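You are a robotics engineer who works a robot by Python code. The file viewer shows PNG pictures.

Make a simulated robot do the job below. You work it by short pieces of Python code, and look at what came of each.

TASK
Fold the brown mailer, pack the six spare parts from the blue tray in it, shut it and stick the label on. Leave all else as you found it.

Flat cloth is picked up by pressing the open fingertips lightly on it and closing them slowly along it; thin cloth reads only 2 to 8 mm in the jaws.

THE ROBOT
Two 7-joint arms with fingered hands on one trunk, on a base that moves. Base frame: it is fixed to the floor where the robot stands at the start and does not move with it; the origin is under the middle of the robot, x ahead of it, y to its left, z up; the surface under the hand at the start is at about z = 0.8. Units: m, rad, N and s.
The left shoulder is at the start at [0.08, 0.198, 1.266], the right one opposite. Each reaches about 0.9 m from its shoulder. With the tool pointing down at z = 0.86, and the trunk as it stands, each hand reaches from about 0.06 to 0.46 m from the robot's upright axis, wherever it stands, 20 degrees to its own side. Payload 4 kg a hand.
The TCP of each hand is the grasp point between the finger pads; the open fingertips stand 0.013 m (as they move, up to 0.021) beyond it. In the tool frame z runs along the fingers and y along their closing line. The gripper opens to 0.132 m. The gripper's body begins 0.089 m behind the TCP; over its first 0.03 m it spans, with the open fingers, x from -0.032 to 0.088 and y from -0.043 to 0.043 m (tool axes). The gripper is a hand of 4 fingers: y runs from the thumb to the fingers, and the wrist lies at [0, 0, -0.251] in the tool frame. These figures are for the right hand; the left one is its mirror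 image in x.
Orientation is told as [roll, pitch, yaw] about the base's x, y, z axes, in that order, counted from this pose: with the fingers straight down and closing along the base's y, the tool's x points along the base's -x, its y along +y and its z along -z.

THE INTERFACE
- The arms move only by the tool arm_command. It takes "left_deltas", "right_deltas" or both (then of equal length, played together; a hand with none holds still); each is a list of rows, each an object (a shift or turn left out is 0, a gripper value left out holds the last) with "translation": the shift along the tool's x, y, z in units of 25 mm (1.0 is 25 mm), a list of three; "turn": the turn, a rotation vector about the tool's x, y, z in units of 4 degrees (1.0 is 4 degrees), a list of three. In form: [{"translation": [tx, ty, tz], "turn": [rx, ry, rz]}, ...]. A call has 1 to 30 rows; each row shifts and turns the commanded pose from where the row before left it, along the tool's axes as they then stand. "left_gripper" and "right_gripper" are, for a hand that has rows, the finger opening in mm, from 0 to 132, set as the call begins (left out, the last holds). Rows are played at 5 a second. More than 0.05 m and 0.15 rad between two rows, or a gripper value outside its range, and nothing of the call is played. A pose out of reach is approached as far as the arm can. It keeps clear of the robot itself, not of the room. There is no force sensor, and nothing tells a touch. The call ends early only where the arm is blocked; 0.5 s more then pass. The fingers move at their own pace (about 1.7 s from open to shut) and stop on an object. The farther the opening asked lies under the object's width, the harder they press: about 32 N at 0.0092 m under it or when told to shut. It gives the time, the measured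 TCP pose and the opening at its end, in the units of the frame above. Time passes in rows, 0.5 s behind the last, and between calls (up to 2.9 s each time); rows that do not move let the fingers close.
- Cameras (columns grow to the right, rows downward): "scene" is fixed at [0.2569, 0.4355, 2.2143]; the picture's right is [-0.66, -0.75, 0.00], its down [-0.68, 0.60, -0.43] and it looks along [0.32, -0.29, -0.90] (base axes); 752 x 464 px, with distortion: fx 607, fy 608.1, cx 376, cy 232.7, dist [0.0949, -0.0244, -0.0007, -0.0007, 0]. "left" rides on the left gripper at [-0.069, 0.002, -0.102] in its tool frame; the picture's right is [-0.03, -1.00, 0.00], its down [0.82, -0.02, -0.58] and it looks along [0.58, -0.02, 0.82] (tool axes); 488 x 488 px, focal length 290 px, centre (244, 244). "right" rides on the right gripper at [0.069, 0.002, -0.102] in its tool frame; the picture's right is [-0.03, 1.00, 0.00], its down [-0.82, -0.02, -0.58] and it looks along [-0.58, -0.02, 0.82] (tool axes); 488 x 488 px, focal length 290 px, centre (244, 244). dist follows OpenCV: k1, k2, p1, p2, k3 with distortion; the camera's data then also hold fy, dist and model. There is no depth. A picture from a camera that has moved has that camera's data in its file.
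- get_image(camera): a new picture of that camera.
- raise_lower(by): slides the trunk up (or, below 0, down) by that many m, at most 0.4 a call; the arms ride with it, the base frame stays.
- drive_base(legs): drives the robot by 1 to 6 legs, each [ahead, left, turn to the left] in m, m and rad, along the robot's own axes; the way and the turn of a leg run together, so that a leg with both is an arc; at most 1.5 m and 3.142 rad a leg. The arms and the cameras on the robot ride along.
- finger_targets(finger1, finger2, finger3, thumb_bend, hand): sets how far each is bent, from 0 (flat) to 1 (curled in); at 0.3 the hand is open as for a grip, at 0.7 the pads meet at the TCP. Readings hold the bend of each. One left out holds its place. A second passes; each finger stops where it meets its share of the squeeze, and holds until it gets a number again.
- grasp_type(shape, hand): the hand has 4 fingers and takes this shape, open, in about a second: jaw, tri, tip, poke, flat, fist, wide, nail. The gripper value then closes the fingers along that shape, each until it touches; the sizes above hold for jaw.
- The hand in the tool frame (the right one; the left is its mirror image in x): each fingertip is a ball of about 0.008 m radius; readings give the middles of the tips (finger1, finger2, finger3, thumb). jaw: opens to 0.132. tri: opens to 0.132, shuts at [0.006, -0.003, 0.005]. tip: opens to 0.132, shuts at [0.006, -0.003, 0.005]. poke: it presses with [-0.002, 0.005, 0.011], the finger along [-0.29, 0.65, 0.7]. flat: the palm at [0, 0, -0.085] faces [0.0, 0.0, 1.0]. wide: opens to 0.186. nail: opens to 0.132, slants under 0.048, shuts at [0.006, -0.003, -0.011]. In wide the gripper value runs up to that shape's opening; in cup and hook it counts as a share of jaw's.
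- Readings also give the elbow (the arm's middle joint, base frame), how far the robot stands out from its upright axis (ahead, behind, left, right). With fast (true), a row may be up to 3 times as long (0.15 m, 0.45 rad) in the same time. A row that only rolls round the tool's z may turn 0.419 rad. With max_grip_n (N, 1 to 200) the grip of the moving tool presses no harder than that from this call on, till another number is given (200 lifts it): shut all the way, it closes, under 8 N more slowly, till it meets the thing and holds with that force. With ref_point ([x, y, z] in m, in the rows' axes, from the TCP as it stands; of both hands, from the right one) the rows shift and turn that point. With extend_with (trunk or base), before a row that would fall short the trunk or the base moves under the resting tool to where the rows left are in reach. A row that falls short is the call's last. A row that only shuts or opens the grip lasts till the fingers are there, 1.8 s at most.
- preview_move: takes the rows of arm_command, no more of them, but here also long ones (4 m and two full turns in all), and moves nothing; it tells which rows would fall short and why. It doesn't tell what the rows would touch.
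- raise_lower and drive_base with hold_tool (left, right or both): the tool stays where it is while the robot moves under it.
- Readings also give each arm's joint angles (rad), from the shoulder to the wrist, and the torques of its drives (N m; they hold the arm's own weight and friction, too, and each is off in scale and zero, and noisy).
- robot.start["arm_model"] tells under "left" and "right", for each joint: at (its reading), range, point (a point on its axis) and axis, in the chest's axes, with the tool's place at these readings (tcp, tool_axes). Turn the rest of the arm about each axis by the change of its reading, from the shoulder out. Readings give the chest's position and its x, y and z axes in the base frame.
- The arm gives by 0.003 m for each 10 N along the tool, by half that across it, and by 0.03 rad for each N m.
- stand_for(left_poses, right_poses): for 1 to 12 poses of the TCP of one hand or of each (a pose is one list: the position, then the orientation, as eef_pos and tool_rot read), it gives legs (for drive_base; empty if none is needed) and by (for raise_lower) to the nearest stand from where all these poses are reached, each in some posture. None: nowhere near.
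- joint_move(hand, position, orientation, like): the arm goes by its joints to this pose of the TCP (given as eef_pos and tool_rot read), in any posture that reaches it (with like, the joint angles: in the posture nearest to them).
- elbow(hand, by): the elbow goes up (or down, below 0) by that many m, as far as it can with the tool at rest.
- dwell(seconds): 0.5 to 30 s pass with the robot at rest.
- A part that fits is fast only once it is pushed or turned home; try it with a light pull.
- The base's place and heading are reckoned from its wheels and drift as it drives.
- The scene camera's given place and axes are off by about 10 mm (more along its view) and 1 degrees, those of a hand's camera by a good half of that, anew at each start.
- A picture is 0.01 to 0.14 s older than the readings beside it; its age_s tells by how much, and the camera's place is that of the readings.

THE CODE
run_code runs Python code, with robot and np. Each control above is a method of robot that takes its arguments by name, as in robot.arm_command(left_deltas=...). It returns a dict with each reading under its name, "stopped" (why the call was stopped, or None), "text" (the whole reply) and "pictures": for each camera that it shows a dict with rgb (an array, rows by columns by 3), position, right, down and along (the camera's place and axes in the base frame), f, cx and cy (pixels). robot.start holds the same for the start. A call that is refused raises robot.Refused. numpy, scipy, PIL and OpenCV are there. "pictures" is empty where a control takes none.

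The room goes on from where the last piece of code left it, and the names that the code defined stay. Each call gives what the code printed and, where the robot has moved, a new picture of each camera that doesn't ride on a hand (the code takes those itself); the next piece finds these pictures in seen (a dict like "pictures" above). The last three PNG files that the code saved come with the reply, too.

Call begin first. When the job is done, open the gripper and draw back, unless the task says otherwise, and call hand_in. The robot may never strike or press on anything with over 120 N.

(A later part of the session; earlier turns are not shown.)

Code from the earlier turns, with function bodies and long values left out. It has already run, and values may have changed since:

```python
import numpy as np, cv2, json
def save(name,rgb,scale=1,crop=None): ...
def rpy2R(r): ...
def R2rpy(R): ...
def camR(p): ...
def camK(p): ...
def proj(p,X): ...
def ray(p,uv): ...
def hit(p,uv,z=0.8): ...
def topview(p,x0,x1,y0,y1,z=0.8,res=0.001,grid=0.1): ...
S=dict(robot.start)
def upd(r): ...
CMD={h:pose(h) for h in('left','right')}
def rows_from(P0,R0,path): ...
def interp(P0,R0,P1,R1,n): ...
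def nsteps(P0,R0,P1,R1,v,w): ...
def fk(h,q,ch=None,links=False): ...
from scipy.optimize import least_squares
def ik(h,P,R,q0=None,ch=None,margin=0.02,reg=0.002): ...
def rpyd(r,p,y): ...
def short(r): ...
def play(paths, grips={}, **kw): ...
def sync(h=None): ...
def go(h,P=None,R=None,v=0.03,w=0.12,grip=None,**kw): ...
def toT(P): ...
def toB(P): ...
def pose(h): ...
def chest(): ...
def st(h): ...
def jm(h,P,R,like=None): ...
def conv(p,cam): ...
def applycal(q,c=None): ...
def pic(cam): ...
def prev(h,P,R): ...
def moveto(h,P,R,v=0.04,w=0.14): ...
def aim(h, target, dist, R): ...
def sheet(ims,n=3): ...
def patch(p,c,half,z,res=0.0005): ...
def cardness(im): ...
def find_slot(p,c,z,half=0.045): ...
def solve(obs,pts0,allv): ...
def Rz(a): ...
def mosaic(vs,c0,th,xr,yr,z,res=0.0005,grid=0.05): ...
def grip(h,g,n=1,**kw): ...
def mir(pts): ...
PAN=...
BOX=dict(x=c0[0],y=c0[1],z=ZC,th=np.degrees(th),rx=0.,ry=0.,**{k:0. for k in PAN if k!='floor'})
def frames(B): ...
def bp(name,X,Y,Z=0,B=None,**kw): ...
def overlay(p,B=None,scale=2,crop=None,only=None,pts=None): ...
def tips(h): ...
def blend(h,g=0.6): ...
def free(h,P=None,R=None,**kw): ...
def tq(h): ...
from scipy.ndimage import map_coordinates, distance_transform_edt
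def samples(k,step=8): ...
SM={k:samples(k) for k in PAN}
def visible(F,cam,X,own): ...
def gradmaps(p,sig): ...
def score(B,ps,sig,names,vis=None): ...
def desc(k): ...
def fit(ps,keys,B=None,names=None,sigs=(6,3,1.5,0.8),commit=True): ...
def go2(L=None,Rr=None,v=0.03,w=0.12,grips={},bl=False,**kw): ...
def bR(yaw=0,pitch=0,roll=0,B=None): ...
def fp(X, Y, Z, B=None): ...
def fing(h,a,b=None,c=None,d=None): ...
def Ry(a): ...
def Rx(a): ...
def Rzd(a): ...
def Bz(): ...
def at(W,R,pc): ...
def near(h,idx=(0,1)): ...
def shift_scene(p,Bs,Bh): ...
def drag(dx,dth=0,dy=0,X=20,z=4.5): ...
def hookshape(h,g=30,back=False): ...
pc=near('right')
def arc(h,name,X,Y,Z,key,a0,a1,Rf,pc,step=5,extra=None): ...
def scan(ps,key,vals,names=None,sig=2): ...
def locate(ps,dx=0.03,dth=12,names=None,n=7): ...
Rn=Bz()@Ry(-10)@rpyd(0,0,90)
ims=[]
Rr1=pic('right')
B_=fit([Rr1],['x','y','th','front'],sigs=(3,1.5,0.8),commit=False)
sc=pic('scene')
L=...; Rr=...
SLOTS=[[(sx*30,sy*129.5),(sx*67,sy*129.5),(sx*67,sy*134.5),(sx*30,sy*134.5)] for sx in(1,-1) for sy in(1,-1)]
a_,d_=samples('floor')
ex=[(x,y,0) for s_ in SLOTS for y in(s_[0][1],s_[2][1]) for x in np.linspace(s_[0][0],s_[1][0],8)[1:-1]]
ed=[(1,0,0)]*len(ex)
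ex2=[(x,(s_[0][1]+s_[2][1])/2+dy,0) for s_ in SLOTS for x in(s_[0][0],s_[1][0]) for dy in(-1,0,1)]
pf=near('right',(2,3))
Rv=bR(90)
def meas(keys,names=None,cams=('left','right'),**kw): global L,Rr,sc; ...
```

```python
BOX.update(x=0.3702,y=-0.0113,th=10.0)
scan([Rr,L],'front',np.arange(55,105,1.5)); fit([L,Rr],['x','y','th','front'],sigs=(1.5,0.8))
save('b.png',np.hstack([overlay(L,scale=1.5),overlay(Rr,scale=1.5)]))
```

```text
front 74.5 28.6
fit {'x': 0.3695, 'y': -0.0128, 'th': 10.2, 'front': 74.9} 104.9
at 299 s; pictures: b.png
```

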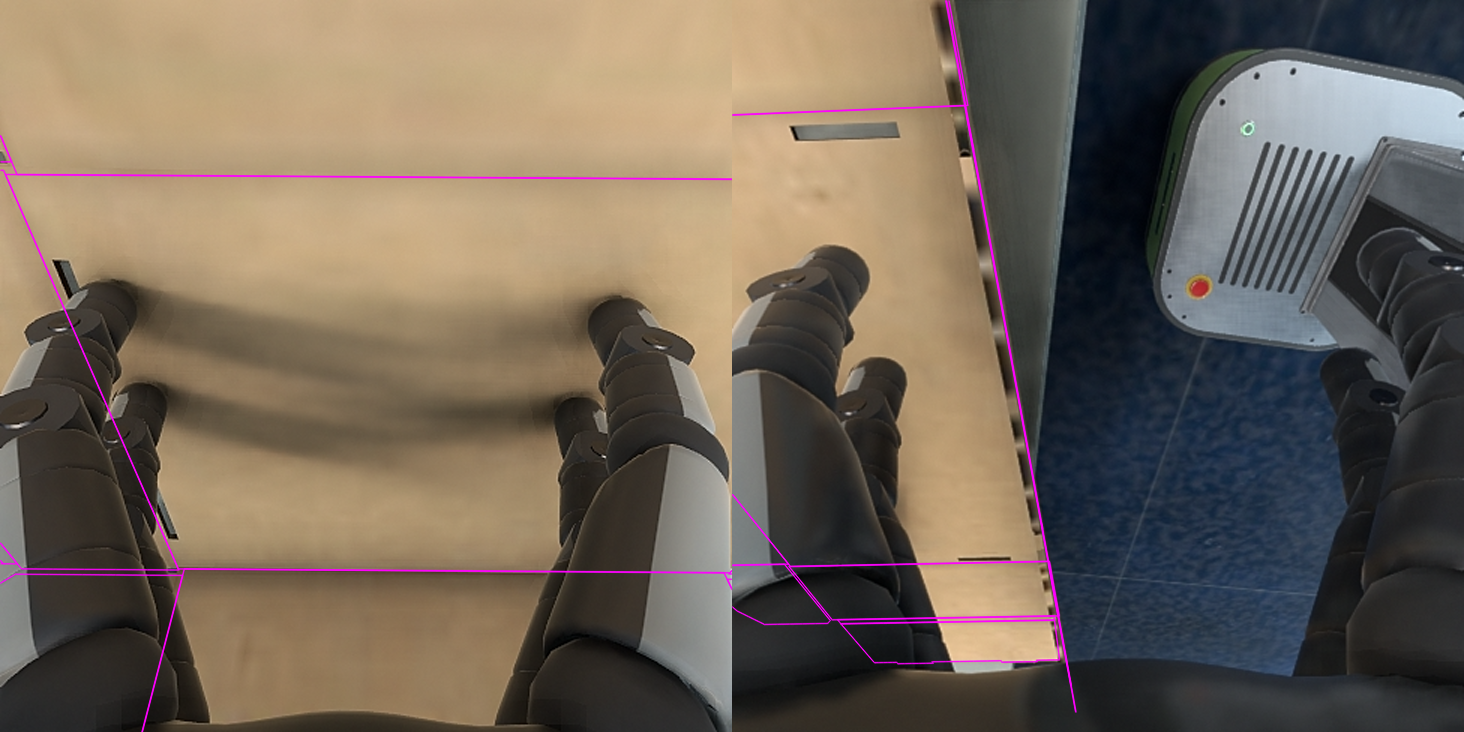

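```python
def meas1(key,lo,hi,cams=('left','right'),extra=('x','y','th'),names=None):
    global L,Rr,sc
    ps=[]
    if 'left' in cams: L=pic('left'); ps.append(L)
    if 'right' in cams: Rr=pic('right'); ps.append(Rr)
    if 'scene' in cams: sc=pic('scene'); ps.append(sc)
    scan(ps,key,np.arange(lo,hi,1.5),names=names); fit(ps,list(extra)+[key],sigs=(1.5,0.8))
pn=near('right')
free('right',at(bp('front',-158,-85,-30),Rv,pn),Rv,v=0.02)
A=112
for it in range(4):
    play({'right':arc('right','front',-158,-85,-11,'front',60,A,Rv,pn,step=5)}); print(A,tq('right'))
    play({'right':arc('right','front',-158,-85,-11,'front',A,60,Rv,pn,step=10)})
    meas1('front',65,105)
    if BOX['front']>87.5: break
    A+=min(8,89.5-BOX['front'])
save('b.png',np.hstack([overlay(L,scale=1.5),overlay(Rr,scale=1.5)]))
```

```text
right P=[ 0.3218 -0.1097  0.8631] rpy=[  0.2   0.1 100. ] grip=0.1315 err [-0.3 -1.9  0.6]
112 [-0.7  10.25 13.39  6.5   0.16 -0.66  0.01]
front 101.0 38.4
fit {'x': 0.37, 'y': -0.0128, 'th': 10.0, 'front': 101.8} 120.0
at 305 s; pictures: scene, b.png
```

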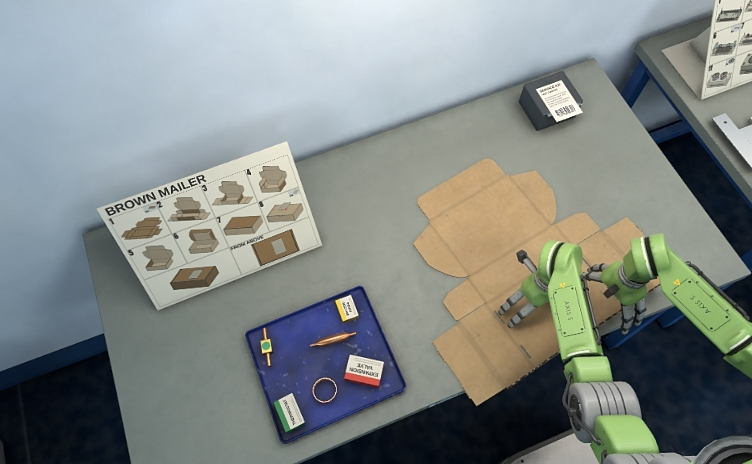

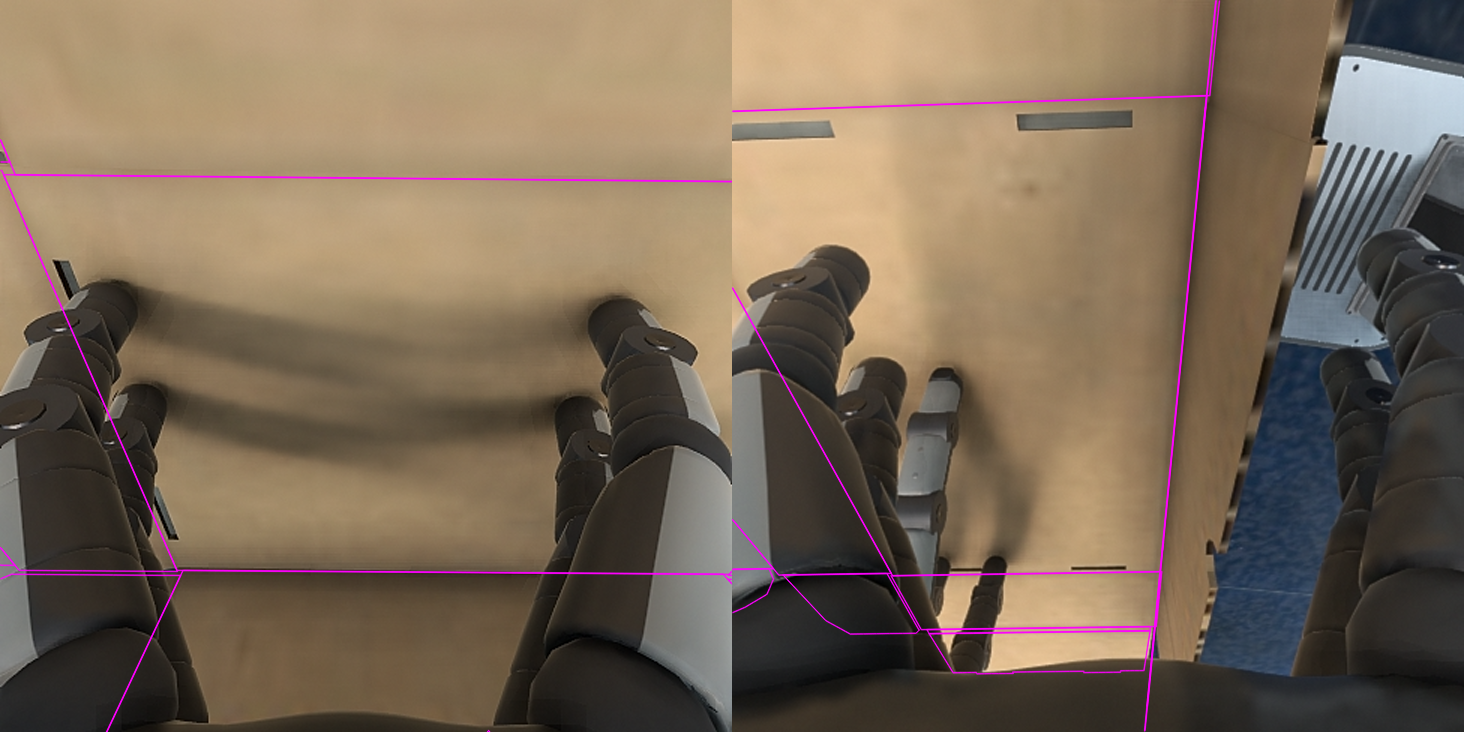

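```python
def masked(p,key,B=None,w=7):
    B=B or BOX; F=frames(B); m=np.ones(p['rgb'].shape[:2],np.float32); mv=desc(key)
    for k in PAN:
        if k in mv: continue
        R,t=F[k]; ols=[PAN[k][3]]+(SLOTS if k=='floor' else [])
        for ol in ols:
            o=np.c_[np.array(ol),np.zeros(len(ol))]/1000@R.T+t
            for a,b in zip(o,np.roll(o,-1,0)):
                uv=proj(p,np.linspace(a,b,12)); uv=uv[np.abs(uv).max(1)<5000]
                if len(uv)>1: cv2.polylines(m,[np.round(uv).astype(np.int32)],False,0.25,w if p['cam']!='scene' else 3)
    q=dict(p)
    for sig in(2,1): q[('g',sig)]=gradmaps(p,sig)*m[...,None]
    return q
def scan(ps,key,vals,names=None,sig=2,commit=True):
    names=names or desc(key); qs=[masked(p,key) for p in ps]
    s_=np.array([score({**BOX,key:float(v)},qs,sig,names)[0] for v in vals]); i=int(np.argmax(s_))
    pk=[j for j in np.argsort(-s_) if (j==0 or s_[j]>=s_[j-1]) and (j==len(s_)-1 or s_[j]>=s_[j+1])][:3]
    print(key,'peaks',[(float(vals[j]),round(s_[j],1)) for j in pk])
    if commit: BOX[key]=float(vals[i])
    return s_
scan([Rr,L],'front',np.arange(55,110,1.)); 
save('b.png',np.hstack([overlay(L,scale=1.5),overlay(Rr,scale=1.5)]))
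```

```text
front peaks [(100.0, np.float64(14.6)), (104.0, np.float64(12.3)), (88.0, np.float64(11.4))]
at 305 s; pictures: b.png
```

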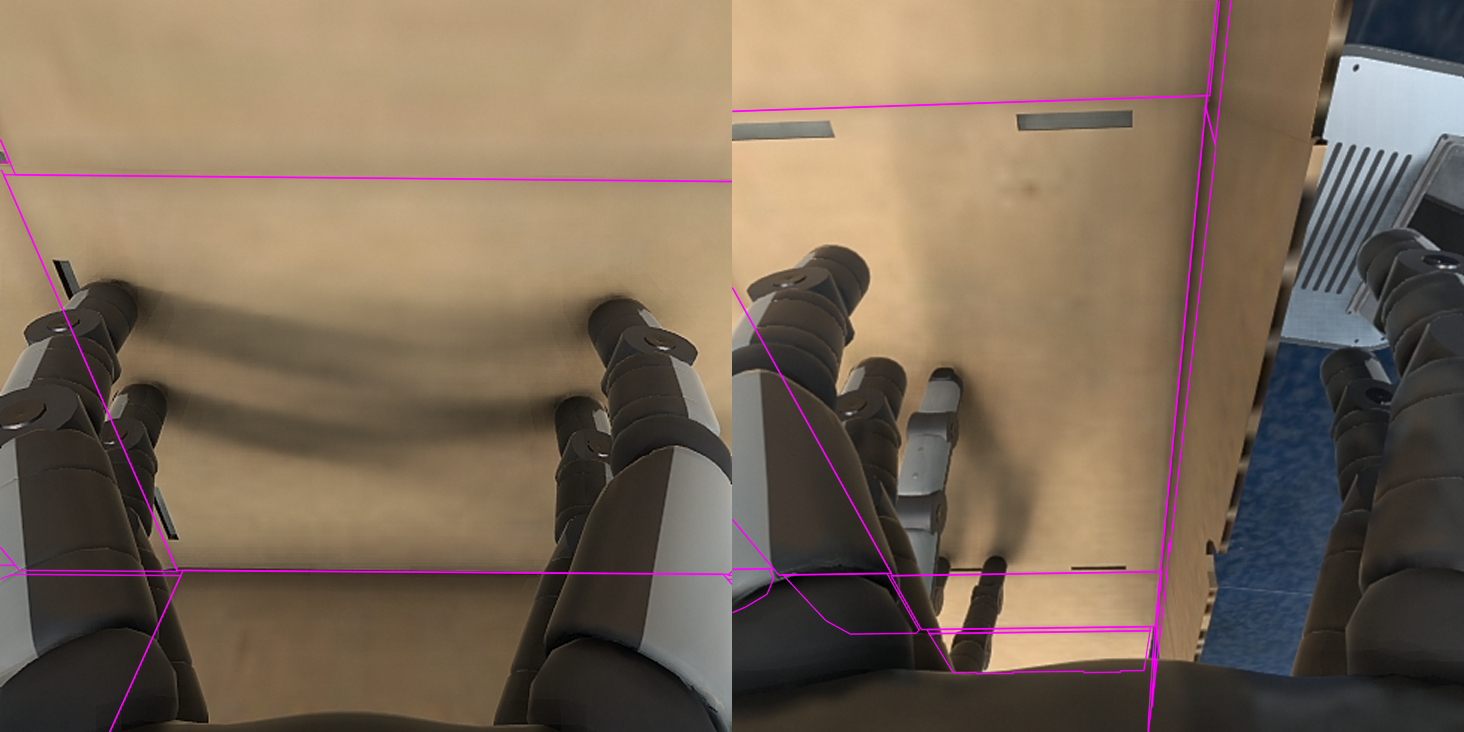

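```python
from scipy.spatial import cKDTree
def score(B,ps,sig,names,vis=None):
    F=frames(B); tot=0; V={}
    for i,p in enumerate(ps):
        J=gradmaps(p,sig); Xs=[];Ds=[]
        for k in names:
            R,t=F[k]; X=SM[k][0]@R.T+t; D=SM[k][1]@R.T
            ok=vis[(i,k)] if vis is not None else visible(F,p['position'],X,k); V[(i,k)]=ok
            Xs.append(X[ok]); Ds.append(D[ok])
        X=np.vstack(Xs); D=np.vstack(Ds)
        if not len(X): continue
        uv=proj(p,np.r_[X,X+0.002*D]); a=uv[:len(X)]; d=uv[len(X):]-a; ln=np.linalg.norm(d,axis=1)*4; d/=np.linalg.norm(d,axis=1,keepdims=True)+1e-9
        if vis is None:
            ln=np.clip(ln,0.5,25); diff=a[:,None]-a[None]; al=np.abs((diff*d[:,None]).sum(2)); pe=np.abs(diff[...,0]*d[:,None,1]-diff[...,1]*d[:,None,0])
            cnt=(np.clip(1-al/ln[None],0,1)*np.exp(-(pe/4)**2)).sum(1); w=np.sqrt(ln/6)/np.maximum(cnt,1); V[i]=w
        else: w=vis[i]
        j=np.stack([map_coordinates(J[...,c],[a[:,1],a[:,0]],order=1) for c in range(3)],1)
        nx,ny=-d[:,1],d[:,0]
        tot+=np.sum(w*(j[:,0]*nx*nx+2*j[:,1]*nx*ny+j[:,2]*ny*ny-0.5*(j[:,0]+j[:,2])))
    return tot,V
def clickfit(cl,keys,commit=True,B=None):
    # cl: (pic,panel,(X,Y) or ((X,Y),(X,Y)) edge,uv)
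    B=dict(B or BOX); sc_=np.array([0.001 if k in'xyz' else 1. for k in keys]); x0=np.array([B[k] for k in keys],float)
    def res(x):
        Bx={**B,**dict(zip(keys,x0+x*sc_))}; r=[]
        for p,n,g,uv in cl:
            g=np.array(g,float)
            if g.ndim==1: r+=list(proj(p,bp(n,*g,B=Bx))[0]-uv)
            else:
                a,b=bp(n,*g[0],B=Bx),bp(n,*g[1],B=Bx); nn=np.cross(a-p['position'],b-p['position']); r.append(p['f']*ray(p,uv)[0]@nn/np.linalg.norm(nn))
        return np.r_[r,x*0.02]
    s_=least_squares(res,np.zeros(len(keys))); B.update(dict(zip(keys,map(float,x0+s_.x*sc_))))
    print('click',{k:round(B[k],4 if k in'xyz' else 1) for k in keys},s_.fun[:-len(keys)].round(1))
    if commit: BOX.update(B)
    return B
scan([Rr,L],'front',np.arange(55,110,1.))
clickfit([(Rr,'front',((-170,-135),(-170,135)),np.array([1276-732,340])/1.5)],['front'])
```

```text
front peaks [(88.0, np.float64(15.6)), (100.0, np.float64(14.6)), (104.0, np.float64(12.4))]
click {'front': 86.3} [-0.]
at 305 s; pictures: none, as the robot has not moved
```

```python
BOX['front']=87.
def feas(h,path,dz=0,dx=0,q0=None,verbose=False):
    c,C=chest(); ch=(c+[dx,0,dz],C); q=q0; worst=0; Q=[]
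    for P,R in path:
        q,ep,er=ik(h,P,R,q,ch,margin=0.05); worst=max(worst,ep+0.2*er); Q.append(q)
        if verbose: print(q.round(2),round(ep,4),round(er,3))
    return worst,np.array(Q)
Bt={**BOX,'x':0.335,'y':-0.01,'th':0.}
pch=np.array([0,0.024,0.0058])
for yaw,sg in((180,1),(0,-1)):
    path=[]
    for a in np.arange(0,101,10):
        R=Ry(-(20+0.45*a))@Rx(35)@rpyd(0,0,yaw)
        path.append((at(bp('dR',270,-182,-11,B=Bt,back=a*0.85,lid=a*0.15),R,pch*[1,sg,1]),R))
    pre=interp(*CMD['right'],*path[0],10)
    for dz in(0,-0.07,-0.14):
        w,Q=feas('right',pre+path,dz); print(yaw,dz,round(w,4),Q[10].round(2),Q[-1].round(2))
print(chest()[0])
```

```text
180 0 0.194 [ 0.03  0.6  -0.08  1.11  2.81  1.73 -2.23] [-0.29 -0.25 -0.4   2.22  2.81  0.39 -1.31]
180 -0.07 0.163 [ 0.07  0.82 -0.4   1.31  2.81  1.88 -2.32] [-0.24 -0.1  -0.4   2.52  2.81  1.09 -1.76]
180 -0.14 0.1276 [ 0.11  0.87 -0.4   1.38  2.81  2.06 -2.41] [ 0.15  0.17 -0.08  2.52  2.81  2.26 -2.53]
0 0 0.1942 [ 0.03  0.75 -0.37  1.24  2.81  1.73  0.91] [-0.29 -0.25 -0.4   2.22  2.81  0.39  1.83]
0 -0.07 0.1629 [ 0.07  0.82 -0.4   1.31  2.81  1.88  0.82] [-0.24 -0.1  -0.4   2.52  2.81  1.09  1.38]
0 -0.14 0.1291 [ 0.13  0.8  -0.3   1.38  2.81  2.13  0.69] [ 0.15  0.17 -0.08  2.52  2.81  2.26  0.61]
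[-0.1071 -0.0021  1.4186]
at 305 s; pictures: none, as the robot has not moved
```

```python
def families(h,path,dz=0,dx=0,show=True):
    out=[]; c,C=chest(); ch=(c+[dx,0,dz],C)
    for j5,j6 in((0.7,-2.0),(2.4,2.0),(-0.7,2.0),(-2.4,-2.0)):
        for j7 in(-2.2,0,2.2):
            q,ep,er=ik(h,*path[0],[0,-0.2,0.7,1.1,j5,j6,j7],ch,margin=0.05)
            if ep+er>0.003: continue
            if any(np.abs(q[4:]-o[1][0][4:]).max()<0.6 for o in out): continue
            w,Q=feas(h,path,dz,dx,q); out.append((w,Q))
    out.sort(key=lambda o:round(o[0],3)+0.0001*np.abs(o[1][:,4:]).max())
    if show:
        for w,Q in out[:3]: print('  ',round(w,4),Q[0].round(2),Q[-1].round(2),'j2min',Q[:,1].min().round(2))
        if not out: print('   none')
    return out
for yaw,sg in((180,1),(0,-1)):
    path=[]
    for a in np.arange(0,101,10):
        R=Ry(-(20+0.45*a))@Rx(35)@rpyd(0,0,yaw)
        path.append((at(bp('dR',270,-182,-11,B=Bt,back=a*0.85,lid=a*0.15),R,pch*[1,sg,1]),R))
    for dz,dx in((0,0),(-0.1,0),(0,0.06),(-0.1,0.06)):
        print(yaw,dz,dx); families('right',path,dz,dx)
```

```text
180 0 0
   none
180 -0.1 0
   none
180 0 0.06
   none
180 -0.1 0.06
   0.0001 [ 0.24  0.38  0.58  0.41  1.15 -1.53  1.49] [ 0.56 -0.97  1.12  1.58  1.61 -1.55  0.99] j2min -0.97
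   0.0002 [ 0.24  0.4   0.77  0.08 -2.81  1.41 -2.58] [ 0.56 -0.67  0.64  1.9  -2.51  1.63 -2.95] j2min -0.99
0 0 0
   none
0 -0.1 0
   none
0 0 0.06
   none
0 -0.1 0.06
   0.0001 [ 0.24  0.4   0.48  0.54  1.16 -1.57 -1.61] [ 0.56 -0.84  0.91  1.72  1.6  -1.58 -2.07] j2min -0.84
   0.0002 [ 0.24  0.4   0.76  0.08 -2.81  1.41  0.56] [ 0.56 -1.09  1.3   1.45 -2.41  1.51  0.03] j2min -1.1
at 305 s; pictures: none, as the robot has not moved
```

```python
go2((CMD['left'][0]+[0,0,0.10],None),(CMD['right'][0]+[0,0,0.07],None),v=0.015,bl=True)
free('right',[0.33,-0.33,0.97],rpyd(0,0,100))
Bt={**BOX,'x':0.37,'y':0.03,'th':-28.}
def hookR(a,yaw,B): return Rzd(B['th'])@Ry(-(25+0.45*a))@Rx(35)@rpyd(0,0,yaw)
for yaw,sg in((180,1),(0,-1)):
    path=[]
    for a in np.arange(0,131,10):
        R=hookR(a,yaw,Bt); path.append((at(bp('dR',225,-168,-11,B=Bt,back=a*0.9,lid=a*0.1),R,pch*[1,sg,1]),R))
    for dz,dx in((0,0),(-0.06,0),(-0.1,0),(-0.06,0.04)):
        print(yaw,dz,dx); families('right',path,dz,dx)
for dz in(0,-0.06,-0.1):
    print('left',dz); families('left',[(fp(-96,0,z,Bt),Rzd(Bt['th'])@Ry(-p_)@rpyd(0,0,-90)) for z,p_ in((56,0),(110,5),(176,10))],dz)
```

```text
left P=[0.3949 0.0396 0.909 ] rpy=[-0.1 -0.3  9.1] grip=0.1308 err [ 0.3 -0.3  1. ]
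right P=[ 0.3271 -0.1061  0.9272] rpy=[ -0.   -0.1 100. ] grip=0.1318 err [ 1.5  1.1 -1.1]
right P=[ 0.3311 -0.3287  0.9691] rpy=[  0.1  -0.1 100. ] grip=0.1318 err [ 1.1  1.3 -0.9]
180 0 0
   0.0001 [ 0.24 -0.05  0.58  0.71  0.96 -0.95  1.55] [-0.59 -0.81  0.51  1.33  0.68  0.72  0.73] j2min -0.85
   0.0034 [ 0.24  0.37 -0.38  1.36 -2.78  1.05 -2.04] [-0.59 -0.4  -0.33  1.83 -2.02 -0.67 -2.15] j2min -0.42
180 -0.06 0
   0.0028 [ 0.24 -0.22  0.85  0.77 -2.81  1.09 -2.02] [-0.59 -0.93  0.55  1.58 -1.9  -0.61 -2.32] j2min -1.1
   0.0596 [ 0.24 -0.19  0.77  0.85  0.92 -1.12  1.74] [-0.36 -0.48 -0.34  2.27 -1.18 -0.22  2.95] j2min -1.06
180 -0.1 0
   0.0151 [ 0.24 -0.36  1.23  0.53 -2.81  1.09 -2.02] [-0.59 -0.96  0.51  1.77 -1.72 -0.56 -2.57] j2min -1.1
   0.0448 [ 0.24 -0.26  0.88  0.92  0.92 -1.23  1.85] [-0.43 -0.47 -0.4   2.4  -1.13 -0.33  2.95] j2min -1.06
180 -0.06 0.04
   0.0066 [ 0.26 -0.4   0.94  0.86 -2.81  1.12 -2.05] [-0.88 -0.93  0.38  1.72 -1.61 -0.91 -2.37] j2min -1.1
   0.072 [ 0.26 -0.36  0.83  0.97  0.93 -1.15  1.74] [-0.34 -0.6  -0.31  2.32 -1.21 -0.16  2.95] j2min -1.07
0 0 0
   0.0001 [ 0.24 -0.    0.44  0.85  0.95 -0.98 -1.55] [-0.59 -0.92  0.76  1.14  0.61  0.76 -2.35] j2min -0.96
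   0.0001 [ 0.24 -0.08  1.02  0.1  -2.47  0.77  0.87] [-0.59 -0.44 -0.24  1.79 -2.02 -0.67  0.98] j2min -1.01
0 -0.06 0
   0.0002 [ 0.24 -0.14  0.62  0.99  0.92 -1.16 -1.36] [-0.59 -0.53 -0.23  2.04 -1.78 -0.57  0.66] j2min -0.92
   0.0028 [ 0.24 -0.26  1.34  0.08 -2.61  0.87  0.98] [-0.59 -0.93  0.55  1.58 -1.9  -0.61  0.82] j2min -1.1
0 -0.1 0
   0.0001 [ 0.24 -0.2   0.72  1.06  0.92 -1.27 -1.25] [-0.59 -0.63 -0.1   2.13 -1.58 -0.54  0.42] j2min -0.94
   0.0151 [ 0.24 -0.36  1.23  0.54 -2.81  1.09  1.12] [-0.59 -0.96  0.51  1.77 -1.72 -0.56  0.57] j2min -1.1
0 -0.06 0.04
   0.0002 [ 0.26 -0.29  0.67  1.11  0.93 -1.2  -1.36] [-0.88 -0.61 -0.22  2.06 -1.56 -0.9   0.7 ] j2min -0.99
   0.0065 [ 0.26 -0.47  1.52  0.08 -2.57  0.87  0.93] [-0.88 -0.93  0.38  1.72 -1.61 -0.91  0.77] j2min -1.1
left 0
   0.0 [-0.36 -0.52  1.04  1.05  0.61 -1.91  0.49] [-0.34 -0.82  1.31  1.36  0.73 -2.08  0.57] j2min -0.82
   0.0 [-0.36 -0.28  0.51  1.47  2.42  2.11  2.29] [-0.34 -0.48  0.77  1.76  2.27  2.38  2.11] j2min -0.48
left -0.06
   0.0002 [-0.36 -0.62  1.24  1.08  0.71 -2.1   0.59] [-0.34 -0.89  1.52  1.35  0.84 -2.27  0.68] j2min -0.89
   0.0 [-0.36 -0.32  0.64  1.55  2.23  2.39  2.11] [-0.34 -0.53  0.99  1.72  2.03  2.69  1.87] j2min -0.53
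left -0.1
   0.0 [-0.36 -0.68  1.38  1.08  0.79 -2.22  0.66] [-0.34 -0.89  1.61  1.35  0.96 -2.44  0.81] j2min -0.89
   0.0 [-0.36 -0.36  0.77  1.57  2.07  2.6   1.95] [-0.34 -0.64  1.27  1.59  1.92  2.81  1.77] j2min -0.64
at 310 s; pictures: scene
```

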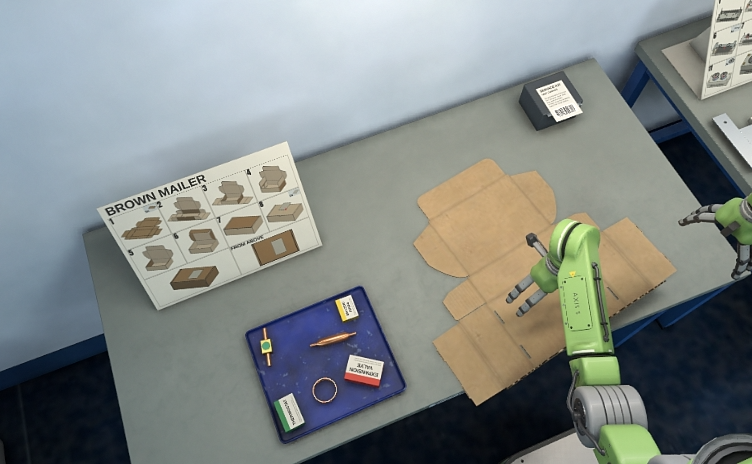

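```python
grip('left',60,3)
free('left',fp(-96,0,120),bR(-90)); print(S['left_joint angles'])
L=pic('left'); sc=pic('scene'); fit([L],['x','y','th','front'],sigs=(2,1),commit=False); fit([sc],['x','y','th','front'],sigs=(2,1),commit=False)
save('b.png',overlay(L,scale=2))
```

```text
left P=[ 0.2761 -0.0302  0.9218] rpy=[  0.3   0.1 -79.8] grip=0.0596 err [ 0.6 -0.8 -0.2]
[-0.641, -0.274, 0.813, 1.302, 0.853, -2.327, 1.679]
fit {'x': 0.3716, 'y': -0.0126, 'th': 9.6, 'front': 88.8} 31.0
fit {'x': 0.3675, 'y': -0.0115, 'th': 9.7, 'front': 85.8} 95.0
at 315 s; pictures: scene, b.png
```

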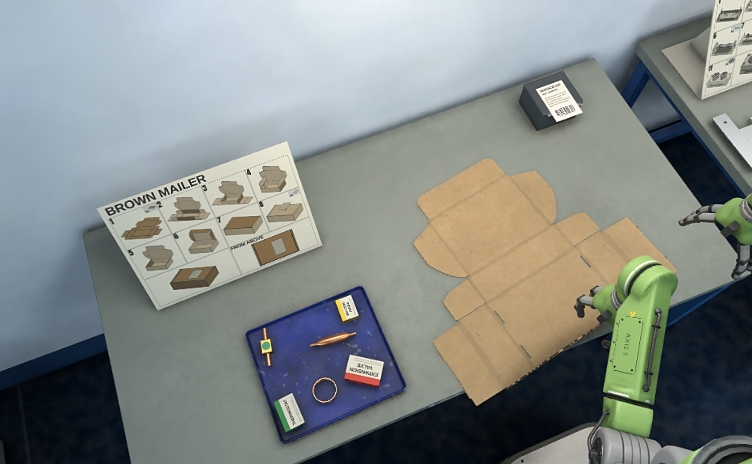

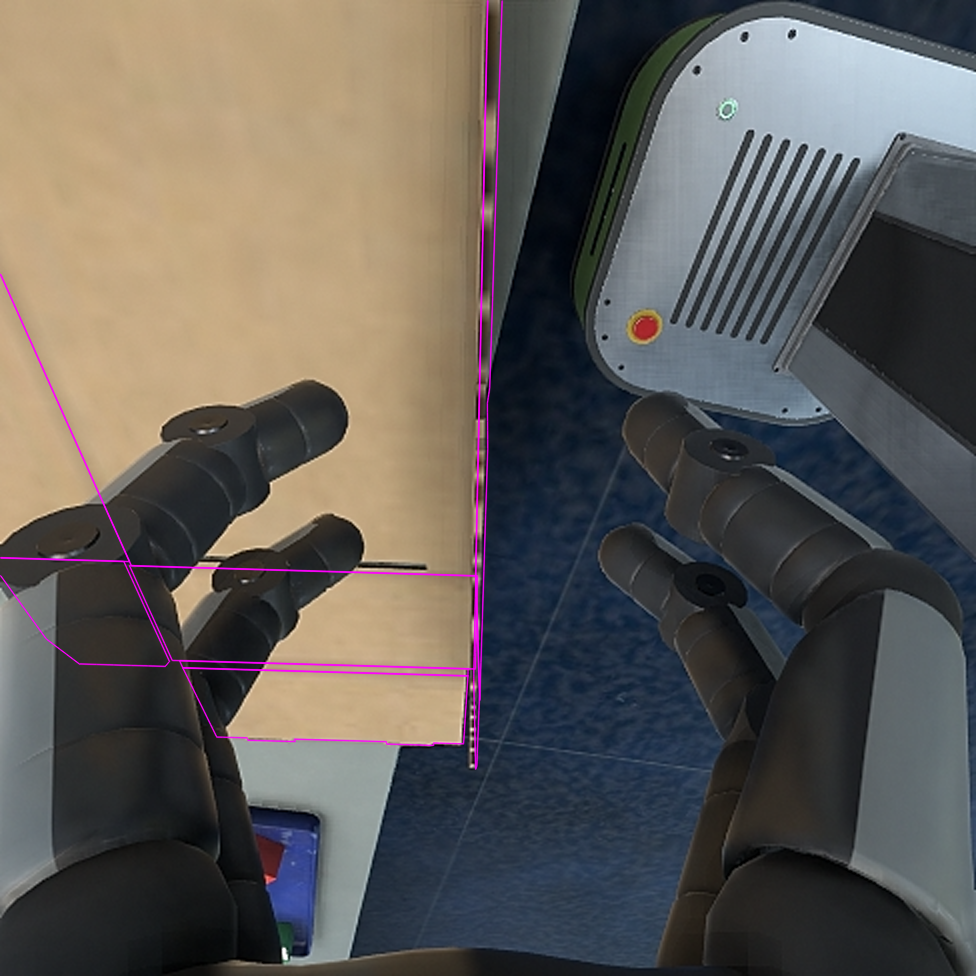

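```python
go('left',fp(-95.5,0,60),v=0.015)
grip('left',0,6,max_grip_n=25); print(S['left_grip_width'],S['left_fingertips'])
def carry(h,B1,dz=0.0,v=0.012,w=0.04,n=None):
    # move the held box from BOX to B1, the hand riding with it
    P0,R0=CMD[h]; R_,t_=frames(BOX)['floor']; pr=R_.T@(P0-t_); Rr_=R_.T@R0
    ks=['x','y','z','th','rx','ry']; n=n or max(3,int(max(abs(B1['th']-BOX['th'])/np.degrees(w),np.hypot(B1['x']-BOX['x'],B1['y']-BOX['y'])/v)))
    path=[]
    for s_ in np.linspace(0,1,n+1)[1:]:
        R_,t_=frames({**BOX,**{k:BOX[k]+s_*(B1[k]-BOX[k]) for k in ks}})['floor']; path.append((R_@pr+t_,R_@Rr_))
    r=play({h:path}); BOX.update({k:B1[k] for k in ks}); print(st(h)); return r
go('left',CMD['left'][0]+[0,0,0.008],v=0.004)
carry('left',{**BOX,'x':0.37,'y':0.02,'th':-23.})
go('left',CMD['left'][0]-[0,0,0.007],v=0.004)
sc=pic('scene'); locate([sc]); L=pic('left')
save('a.png',overlay(sc,scale=3,crop=(390,130,720,430))); save('b.png',overlay(L,scale=2))
```

```text
left P=[ 0.2738 -0.0298  0.863 ] rpy=[  0.2   0.1 -79.7] grip=0.0596 err [-2.2 -0.4  1. ]
0.0001 [[-0.0177, 0.008, 0.004], [0.0182, 0.0083, 0.004], [0.0177, -0.0049, 0.0035], [-0.0178, -0.0028, 0.0053]]
left P=[ 0.2743 -0.0297  0.8696] rpy=[  0.2  -0.1 -79.7] grip=0.0001 err [-1.7 -0.3 -0.4]
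left P=[0.2804 0.0557 0.8705] rpy=[  -0.1   -0.2 -113.2] grip=0.0001
left P=[0.2796 0.0552 0.8632] rpy=[  -0.1   -0.2 -113.2] grip=0.0001 err [-2.5 -2.1  0.2]
fit {'x': 0.3661, 'y': 0.0215, 'th': -22.3} 86.8
at 325 s; pictures: scene, a.png, b.png
```

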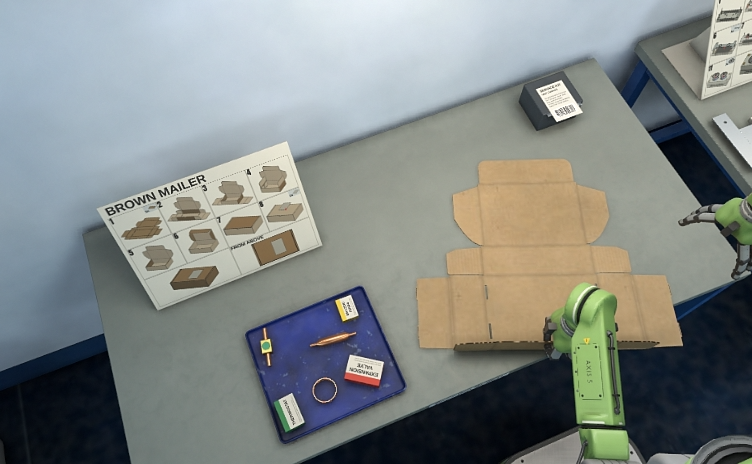

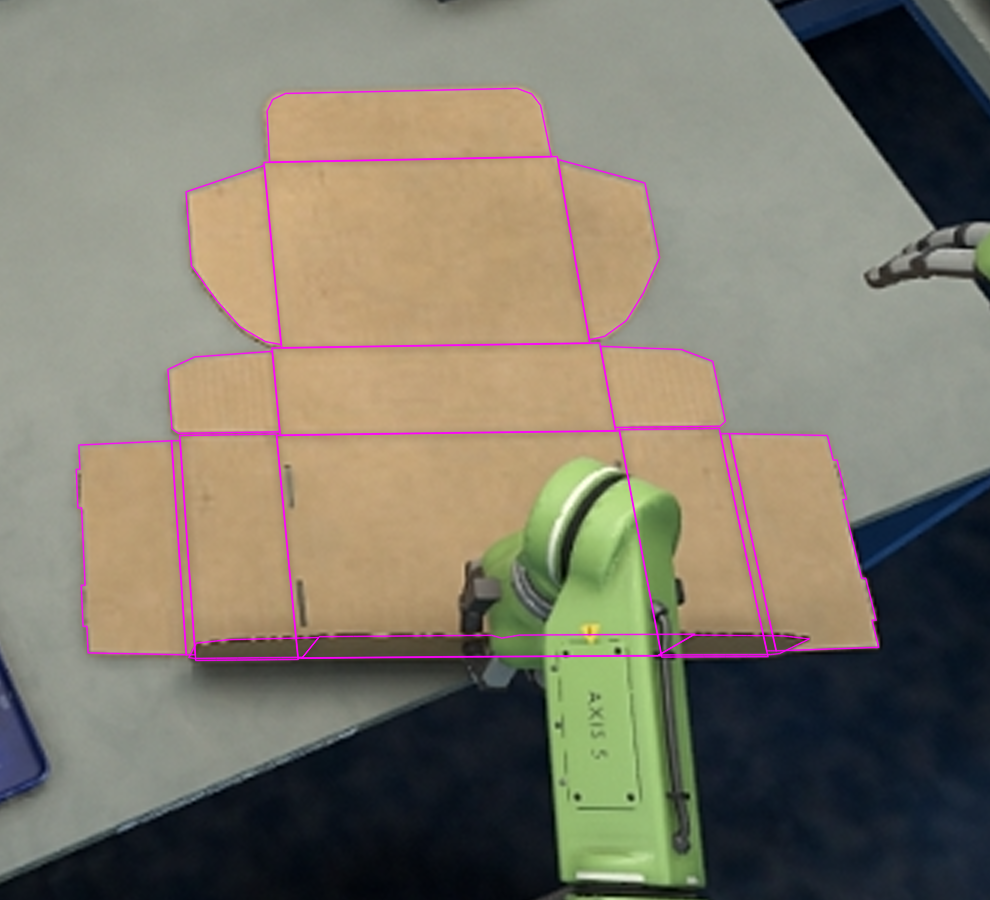

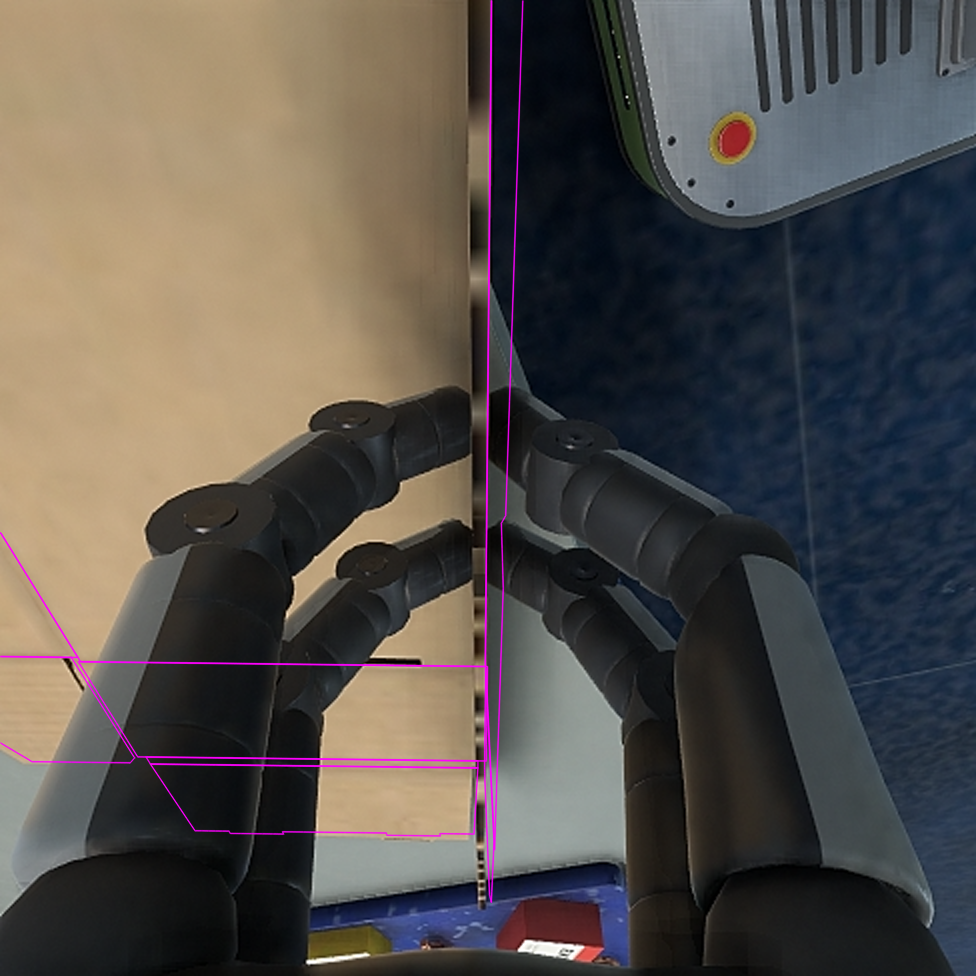

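```python
BOX.update(x=0.368,y=0.021,th=-22.5)
pch=np.array([0,0.045,0.006])
def hookR(a,yaw): return Bz()@Ry(-(12+0.6*a))@Rx(50)@rpyd(0,0,yaw)
for yaw,sg in((180,1),(0,-1)):
    path=[]
    for a in np.arange(0,131,10):
        R=hookR(a,yaw); path.append((at(bp('dR',235,-176,-11,back=a*0.9,lid=a*0.1),R,pch*[1,sg,1]),R))
    for dz,dx in((0,0),(-0.06,0),(-0.1,0)):
        print(yaw,dz,dx); families('right',path,dz,dx)
```

```text
180 0 0
   0.0002 [ 0.37  0.6   0.18  0.23  1.39 -1.28  1.3 ] [ 0.3  -0.79  0.51  1.28  2.37 -1.09 -0.45] j2min -0.86
   0.1101 [ 0.37  0.61 -0.    0.48 -2.52  1.34 -2.5 ] [-0.24 -0.64 -0.01  2.03 -1.87  0.17 -2.95] j2min -0.64
180 -0.06 0
   0.0001 [ 0.37  0.26  0.64  0.36  1.36 -1.46  1.59] [ 0.3  -0.91  0.53  1.55  2.21 -1.   -0.28] j2min -0.96
   0.0862 [ 0.37  0.36  0.24  0.79 -2.69  1.56 -2.32] [-0.15 -0.55 -0.26  2.29 -1.92  0.29 -2.95] j2min -0.59
180 -0.1 0
   0.0001 [ 0.37  0.15  0.8   0.42  1.37 -1.55  1.72] [ 0.3  -0.99  0.58  1.68  2.12 -0.96 -0.16] j2min -1.04
   0.0741 [ 0.37  0.28  0.34  0.91 -2.76  1.67 -2.26] [-0.07 -0.7   0.01  2.25 -1.97  0.41 -2.95] j2min -0.7
0 0 0
   0.0001 [ 0.37  0.64  0.2   0.12 -2.43  1.25  0.54] [ 0.3  -0.94  0.86  0.99 -1.33  1.14 -1.15] j2min -1.04
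   0.0704 [ 0.37  0.59  0.12  0.34  1.39 -1.31 -1.8 ] [ 0.65 -0.34 -0.4   1.98  2.02 -1.45 -2.95] j2min -0.72
0 -0.06 0
   0.0002 [ 0.37  0.29  0.78  0.08 -2.56  1.38  0.68] [ 0.3  -1.03  0.77  1.37 -1.43  1.03 -0.88] j2min -1.1
   0.0433 [ 0.37  0.28  0.5   0.53  1.37 -1.5  -1.49] [ 0.52 -0.41 -0.4   2.17  1.97 -1.26 -2.95] j2min -0.84
0 -0.1 0
   0.0002 [ 0.37  0.17  1.    0.08 -2.61  1.45  0.75] [ 0.3  -1.04  0.68  1.61 -1.52  0.97 -0.7 ] j2min -1.1
   0.0264 [ 0.37  0.18  0.65  0.6   1.38 -1.6  -1.35] [ 0.44 -0.46 -0.4   2.29  1.92 -1.12 -2.95] j2min -0.91
at 325 s; pictures: none, as the robot has not moved
```

```python
r=upd(robot.raise_lower(by=-0.06,hold_tool='both')); short(r); print(st('left'),st('right'),chest()[0]); sync()
upd(robot.finger_targets(finger1=0.48,finger2=0.48,finger3=0.0,thumb_bend=0.0,hand='right')); upd(robot.dwell(seconds=1.5)); print(S['right_fingertips'])
pch=near('right'); R0h=hookR(0,180)
Pp=at(fp(225,-240,110),R0h,pch); f_=families('right',[(Pp,R0h)])
jm('right',Pp,R0h,like=[0.4,0.2,0.7,0.4,1.36,-1.5,1.6])
PL0=CMD['left']
RL=Bz()@Rx(-4)@Ry(0)@Bz().T@PL0[1]
go('left',PL0[0]+Bz()@np.array([0.02,0,0.11]),RL,v=0.012); print(S['left_joint angles'])
Rr=pic('right'); sc=pic('scene'); save('b.png',Rr['rgb'],2)
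```

```text
left P=[0.2797 0.0549 0.8631] rpy=[  -0.1   -0.2 -113.2] grip=0.0001 right P=[ 0.3304 -0.3287  0.97  ] rpy=[ -0.   -0.1 100. ] grip=0.1318 [-0.1061 -0.0032  1.3689]
[[0.0182, 0.0433, 0.0051], [-0.0178, 0.0443, 0.0051], [-0.018, -0.1038, -0.0123], [0.0183, -0.0984, -0.0097]]
   0.0 [ 0.5   0.    1.08  0.45  1.46 -1.81  1.88] [ 0.5   0.    1.08  0.45  1.46 -1.81  1.88] j2min 0.0
   0.0 [ 0.5  -0.    1.11  0.41 -2.81  1.8  -2.41] [ 0.5  -0.    1.11  0.41 -2.81  1.8  -2.41] j2min -0.0
right P=[ 0.4865 -0.2619  0.9483] rpy=[-50.2  12.  157.4] grip=0.1286 [0.503, -0.009, 1.035, 0.572, 1.489, -1.869, 1.955]
left P=[0.2989 0.0484 0.9729] rpy=[   0.1   -4.3 -112.9] grip=0.0001 err [0.5 1.2 0.1]
[-0.367, -0.49, 1.269, 1.237, 1.234, -2.704, 1.157]
at 338 s; pictures: scene, b.png
```

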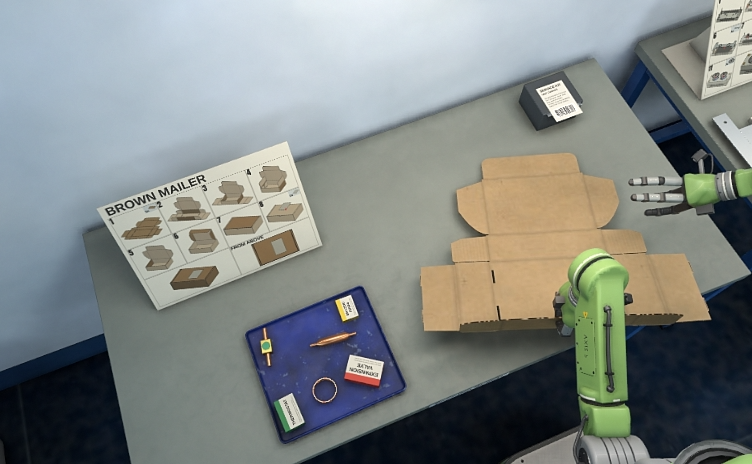

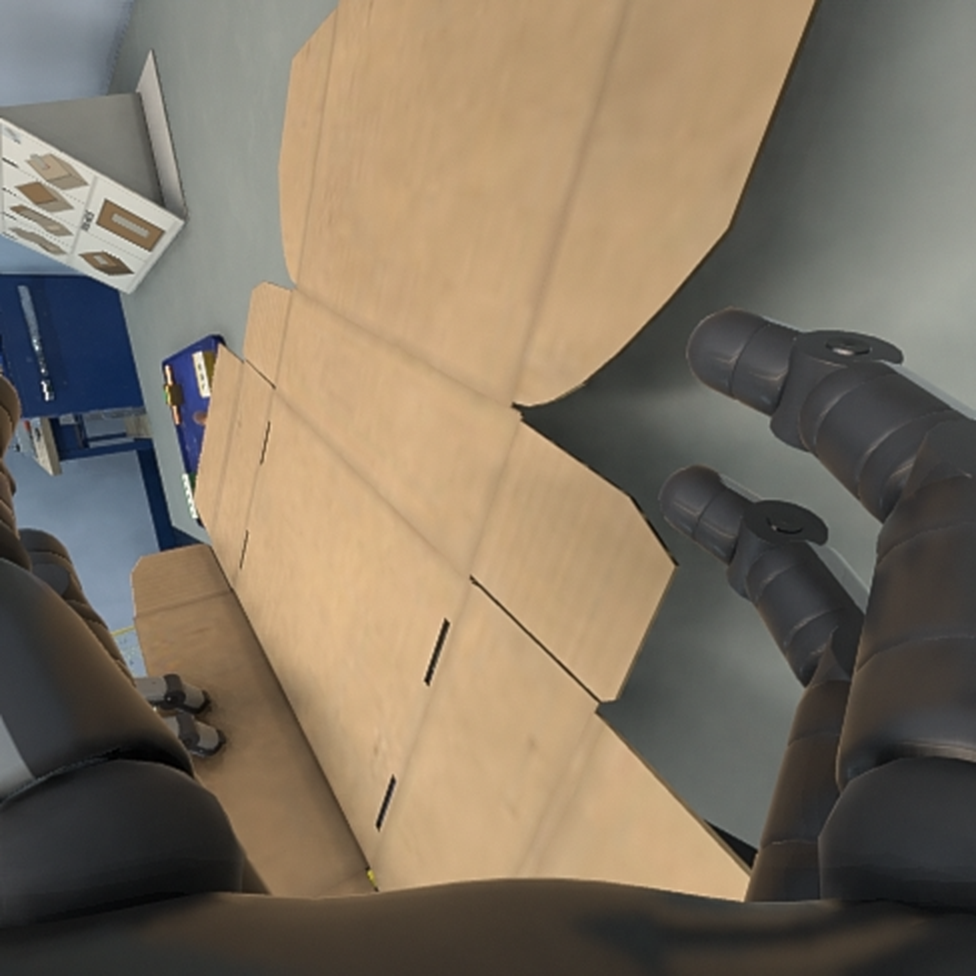

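```python
BFLAT=dict(BOX)
cl=[(Rr,'lid',(171,-127),(512/2,405/2)),(Rr,'dR',(248,-197),(730/2,226/2)),(Rr,'floor',(93,-136),(472/2,578/2)),(Rr,'eBR',(152,-223),(675/2,566/2)),(Rr,'floor',(67,-132),(446/2,621/2)),(Rr,'floor',(-67,-132),(378/2,828/2)),(Rr,'floor',(67,132),(269/2,422/2)),
(sc,'iR',(-86,-300),(709,320)),(sc,'iL',(-86,300),(423,331)),(sc,'iL',(86,300),(421,267)),(sc,'dR',(320,-197),(613,181))]
B_=clickfit(cl,['x','y','z','th','rx','ry','back','lid'],commit=False)
B_=fit([Rr,sc],['x','y','z','th','rx','ry','back','lid'],B=B_,sigs=(1.5,0.8),commit=False)
for X,Y in((248,-197),(215,-178),(280,-197),(235,-176)): print(X,Y,Bz().T@(bp('dR',X,Y,B=B_)-fp(0,0,0)))
save('b.png',overlay(Rr,B_,scale=2))
```

```text
click {'x': 0.3797, 'y': 0.0089, 'z': 0.8931, 'th': -22.7, 'rx': -4.9, 'ry': 12.9, 'back': 0.4, 'lid': 1.6} [-1.4  0.1  0.2  2.5 -1.6 -0.5  0.6 -0.7  1.1 -0.5  1.  -0.6  0.7  0.1  2.1 -2.3  0.8 -0.9 -1.1 -0.7 -0.9 -3.1]
fit {'x': 0.3791, 'y': 0.0101, 'z': 0.8931, 'th': -22.7, 'rx': -4.6, 'ry': 13.2, 'back': 0.2, 'lid': 3.4} 194.4
248 -197 [ 0.2599 -0.2026  0.0554]
215 -178 [ 0.2271 -0.1838  0.0593]
280 -197 [ 0.2915 -0.2026  0.0501]
235 -176 [ 0.2468 -0.1817  0.0559]
at 338 s; pictures: b.png
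```

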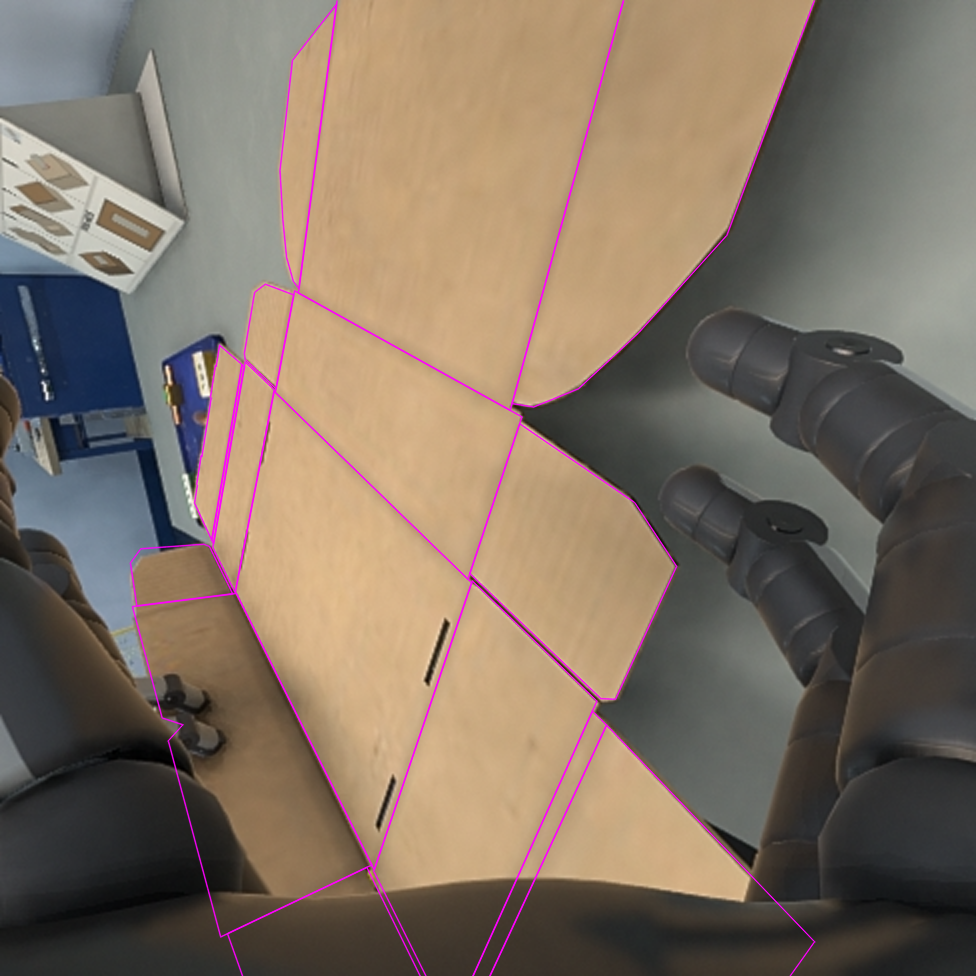

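```python
for X in(250,260):
    for pit in(12,18):
        R=Bz()@Ry(-pit)@Rx(50)@rpyd(0,0,180); print(X,pit,ik('right',at(fp(X,-182,20),R,pch),R)); 
Rh=Bz()@Ry(-16)@Rx(50)@rpyd(0,0,180)
print(prev('right',at(fp(255,-235,22),Rh,pch),Rh))
```

```text
250 12 (array([ 0.3789,  0.3233,  0.5304,  0.4668,  1.3683, -1.5137,  1.6562]), np.float64(1.5587625863833e-05), np.float64(2.3841353157701167e-05))
250 18 (array([ 0.3784,  0.2138,  0.5763,  0.5612,  1.3654, -1.4572,  1.5724]), np.float64(2.5564762247033153e-05), np.float64(6.32885423086923e-05))
260 12 (array([ 0.3791,  0.3951,  0.4753,  0.4265,  1.3673, -1.4958,  1.6294]), np.float64(5.154877884587417e-05), np.float64(7.706167560143133e-05))
260 18 (array([ 0.3787,  0.2762,  0.5326,  0.5244,  1.3658, -1.444 ,  1.5517]), np.float64(4.632254076830735e-05), np.float64(0.00011124378009709684))
every row is in reach
at 338 s; pictures: scene
```

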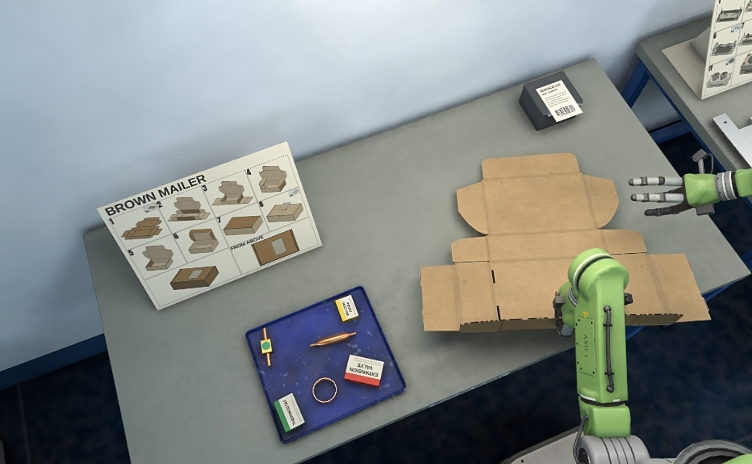

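```python
free('right',at(fp(258,-235,22),Rh,pch),Rh,v=0.015)
free('right',at(fp(258,-181,22),Rh,pch),Rh,v=0.012)
a_=pic('right')['rgb']
go('left',PL0[0]+[0,0,0.001],PL0[1],v=0.012)
Rr=pic('right'); sc=pic('scene')
B_=fit([Rr,sc],['x','y','z','th','rx','ry','back','lid'],B={**BOX,'z':0.812,'ry':-4,'rx':-2},commit=False)
save('b.png',np.hstack([cv2.resize(a_,None,fx=1.5,fy=1.5),overlay(Rr,B_,scale=1.5)]))
```

```text
right P=[ 0.5161 -0.2688  0.8585] rpy=[-49.7  15.8 157.8] grip=0.1286 err [-0.  -0.3 -0.8]
right P=[ 0.5346 -0.2191  0.8595] rpy=[-50.   16.3 157.8] grip=0.1286 err [-2.2 -0.5  0.2]
left P=[0.281  0.0566 0.8641] rpy=[   0.3   -0.2 -113. ] grip=0.0001 err [1.1 1.8 0.3]
fit {'x': 0.3693, 'y': 0.0227, 'z': 0.8092, 'th': -21.4, 'rx': -1.3, 'ry': -2.9, 'back': 2.1, 'lid': 1.9} 180.3
at 344 s; pictures: scene, b.png
```

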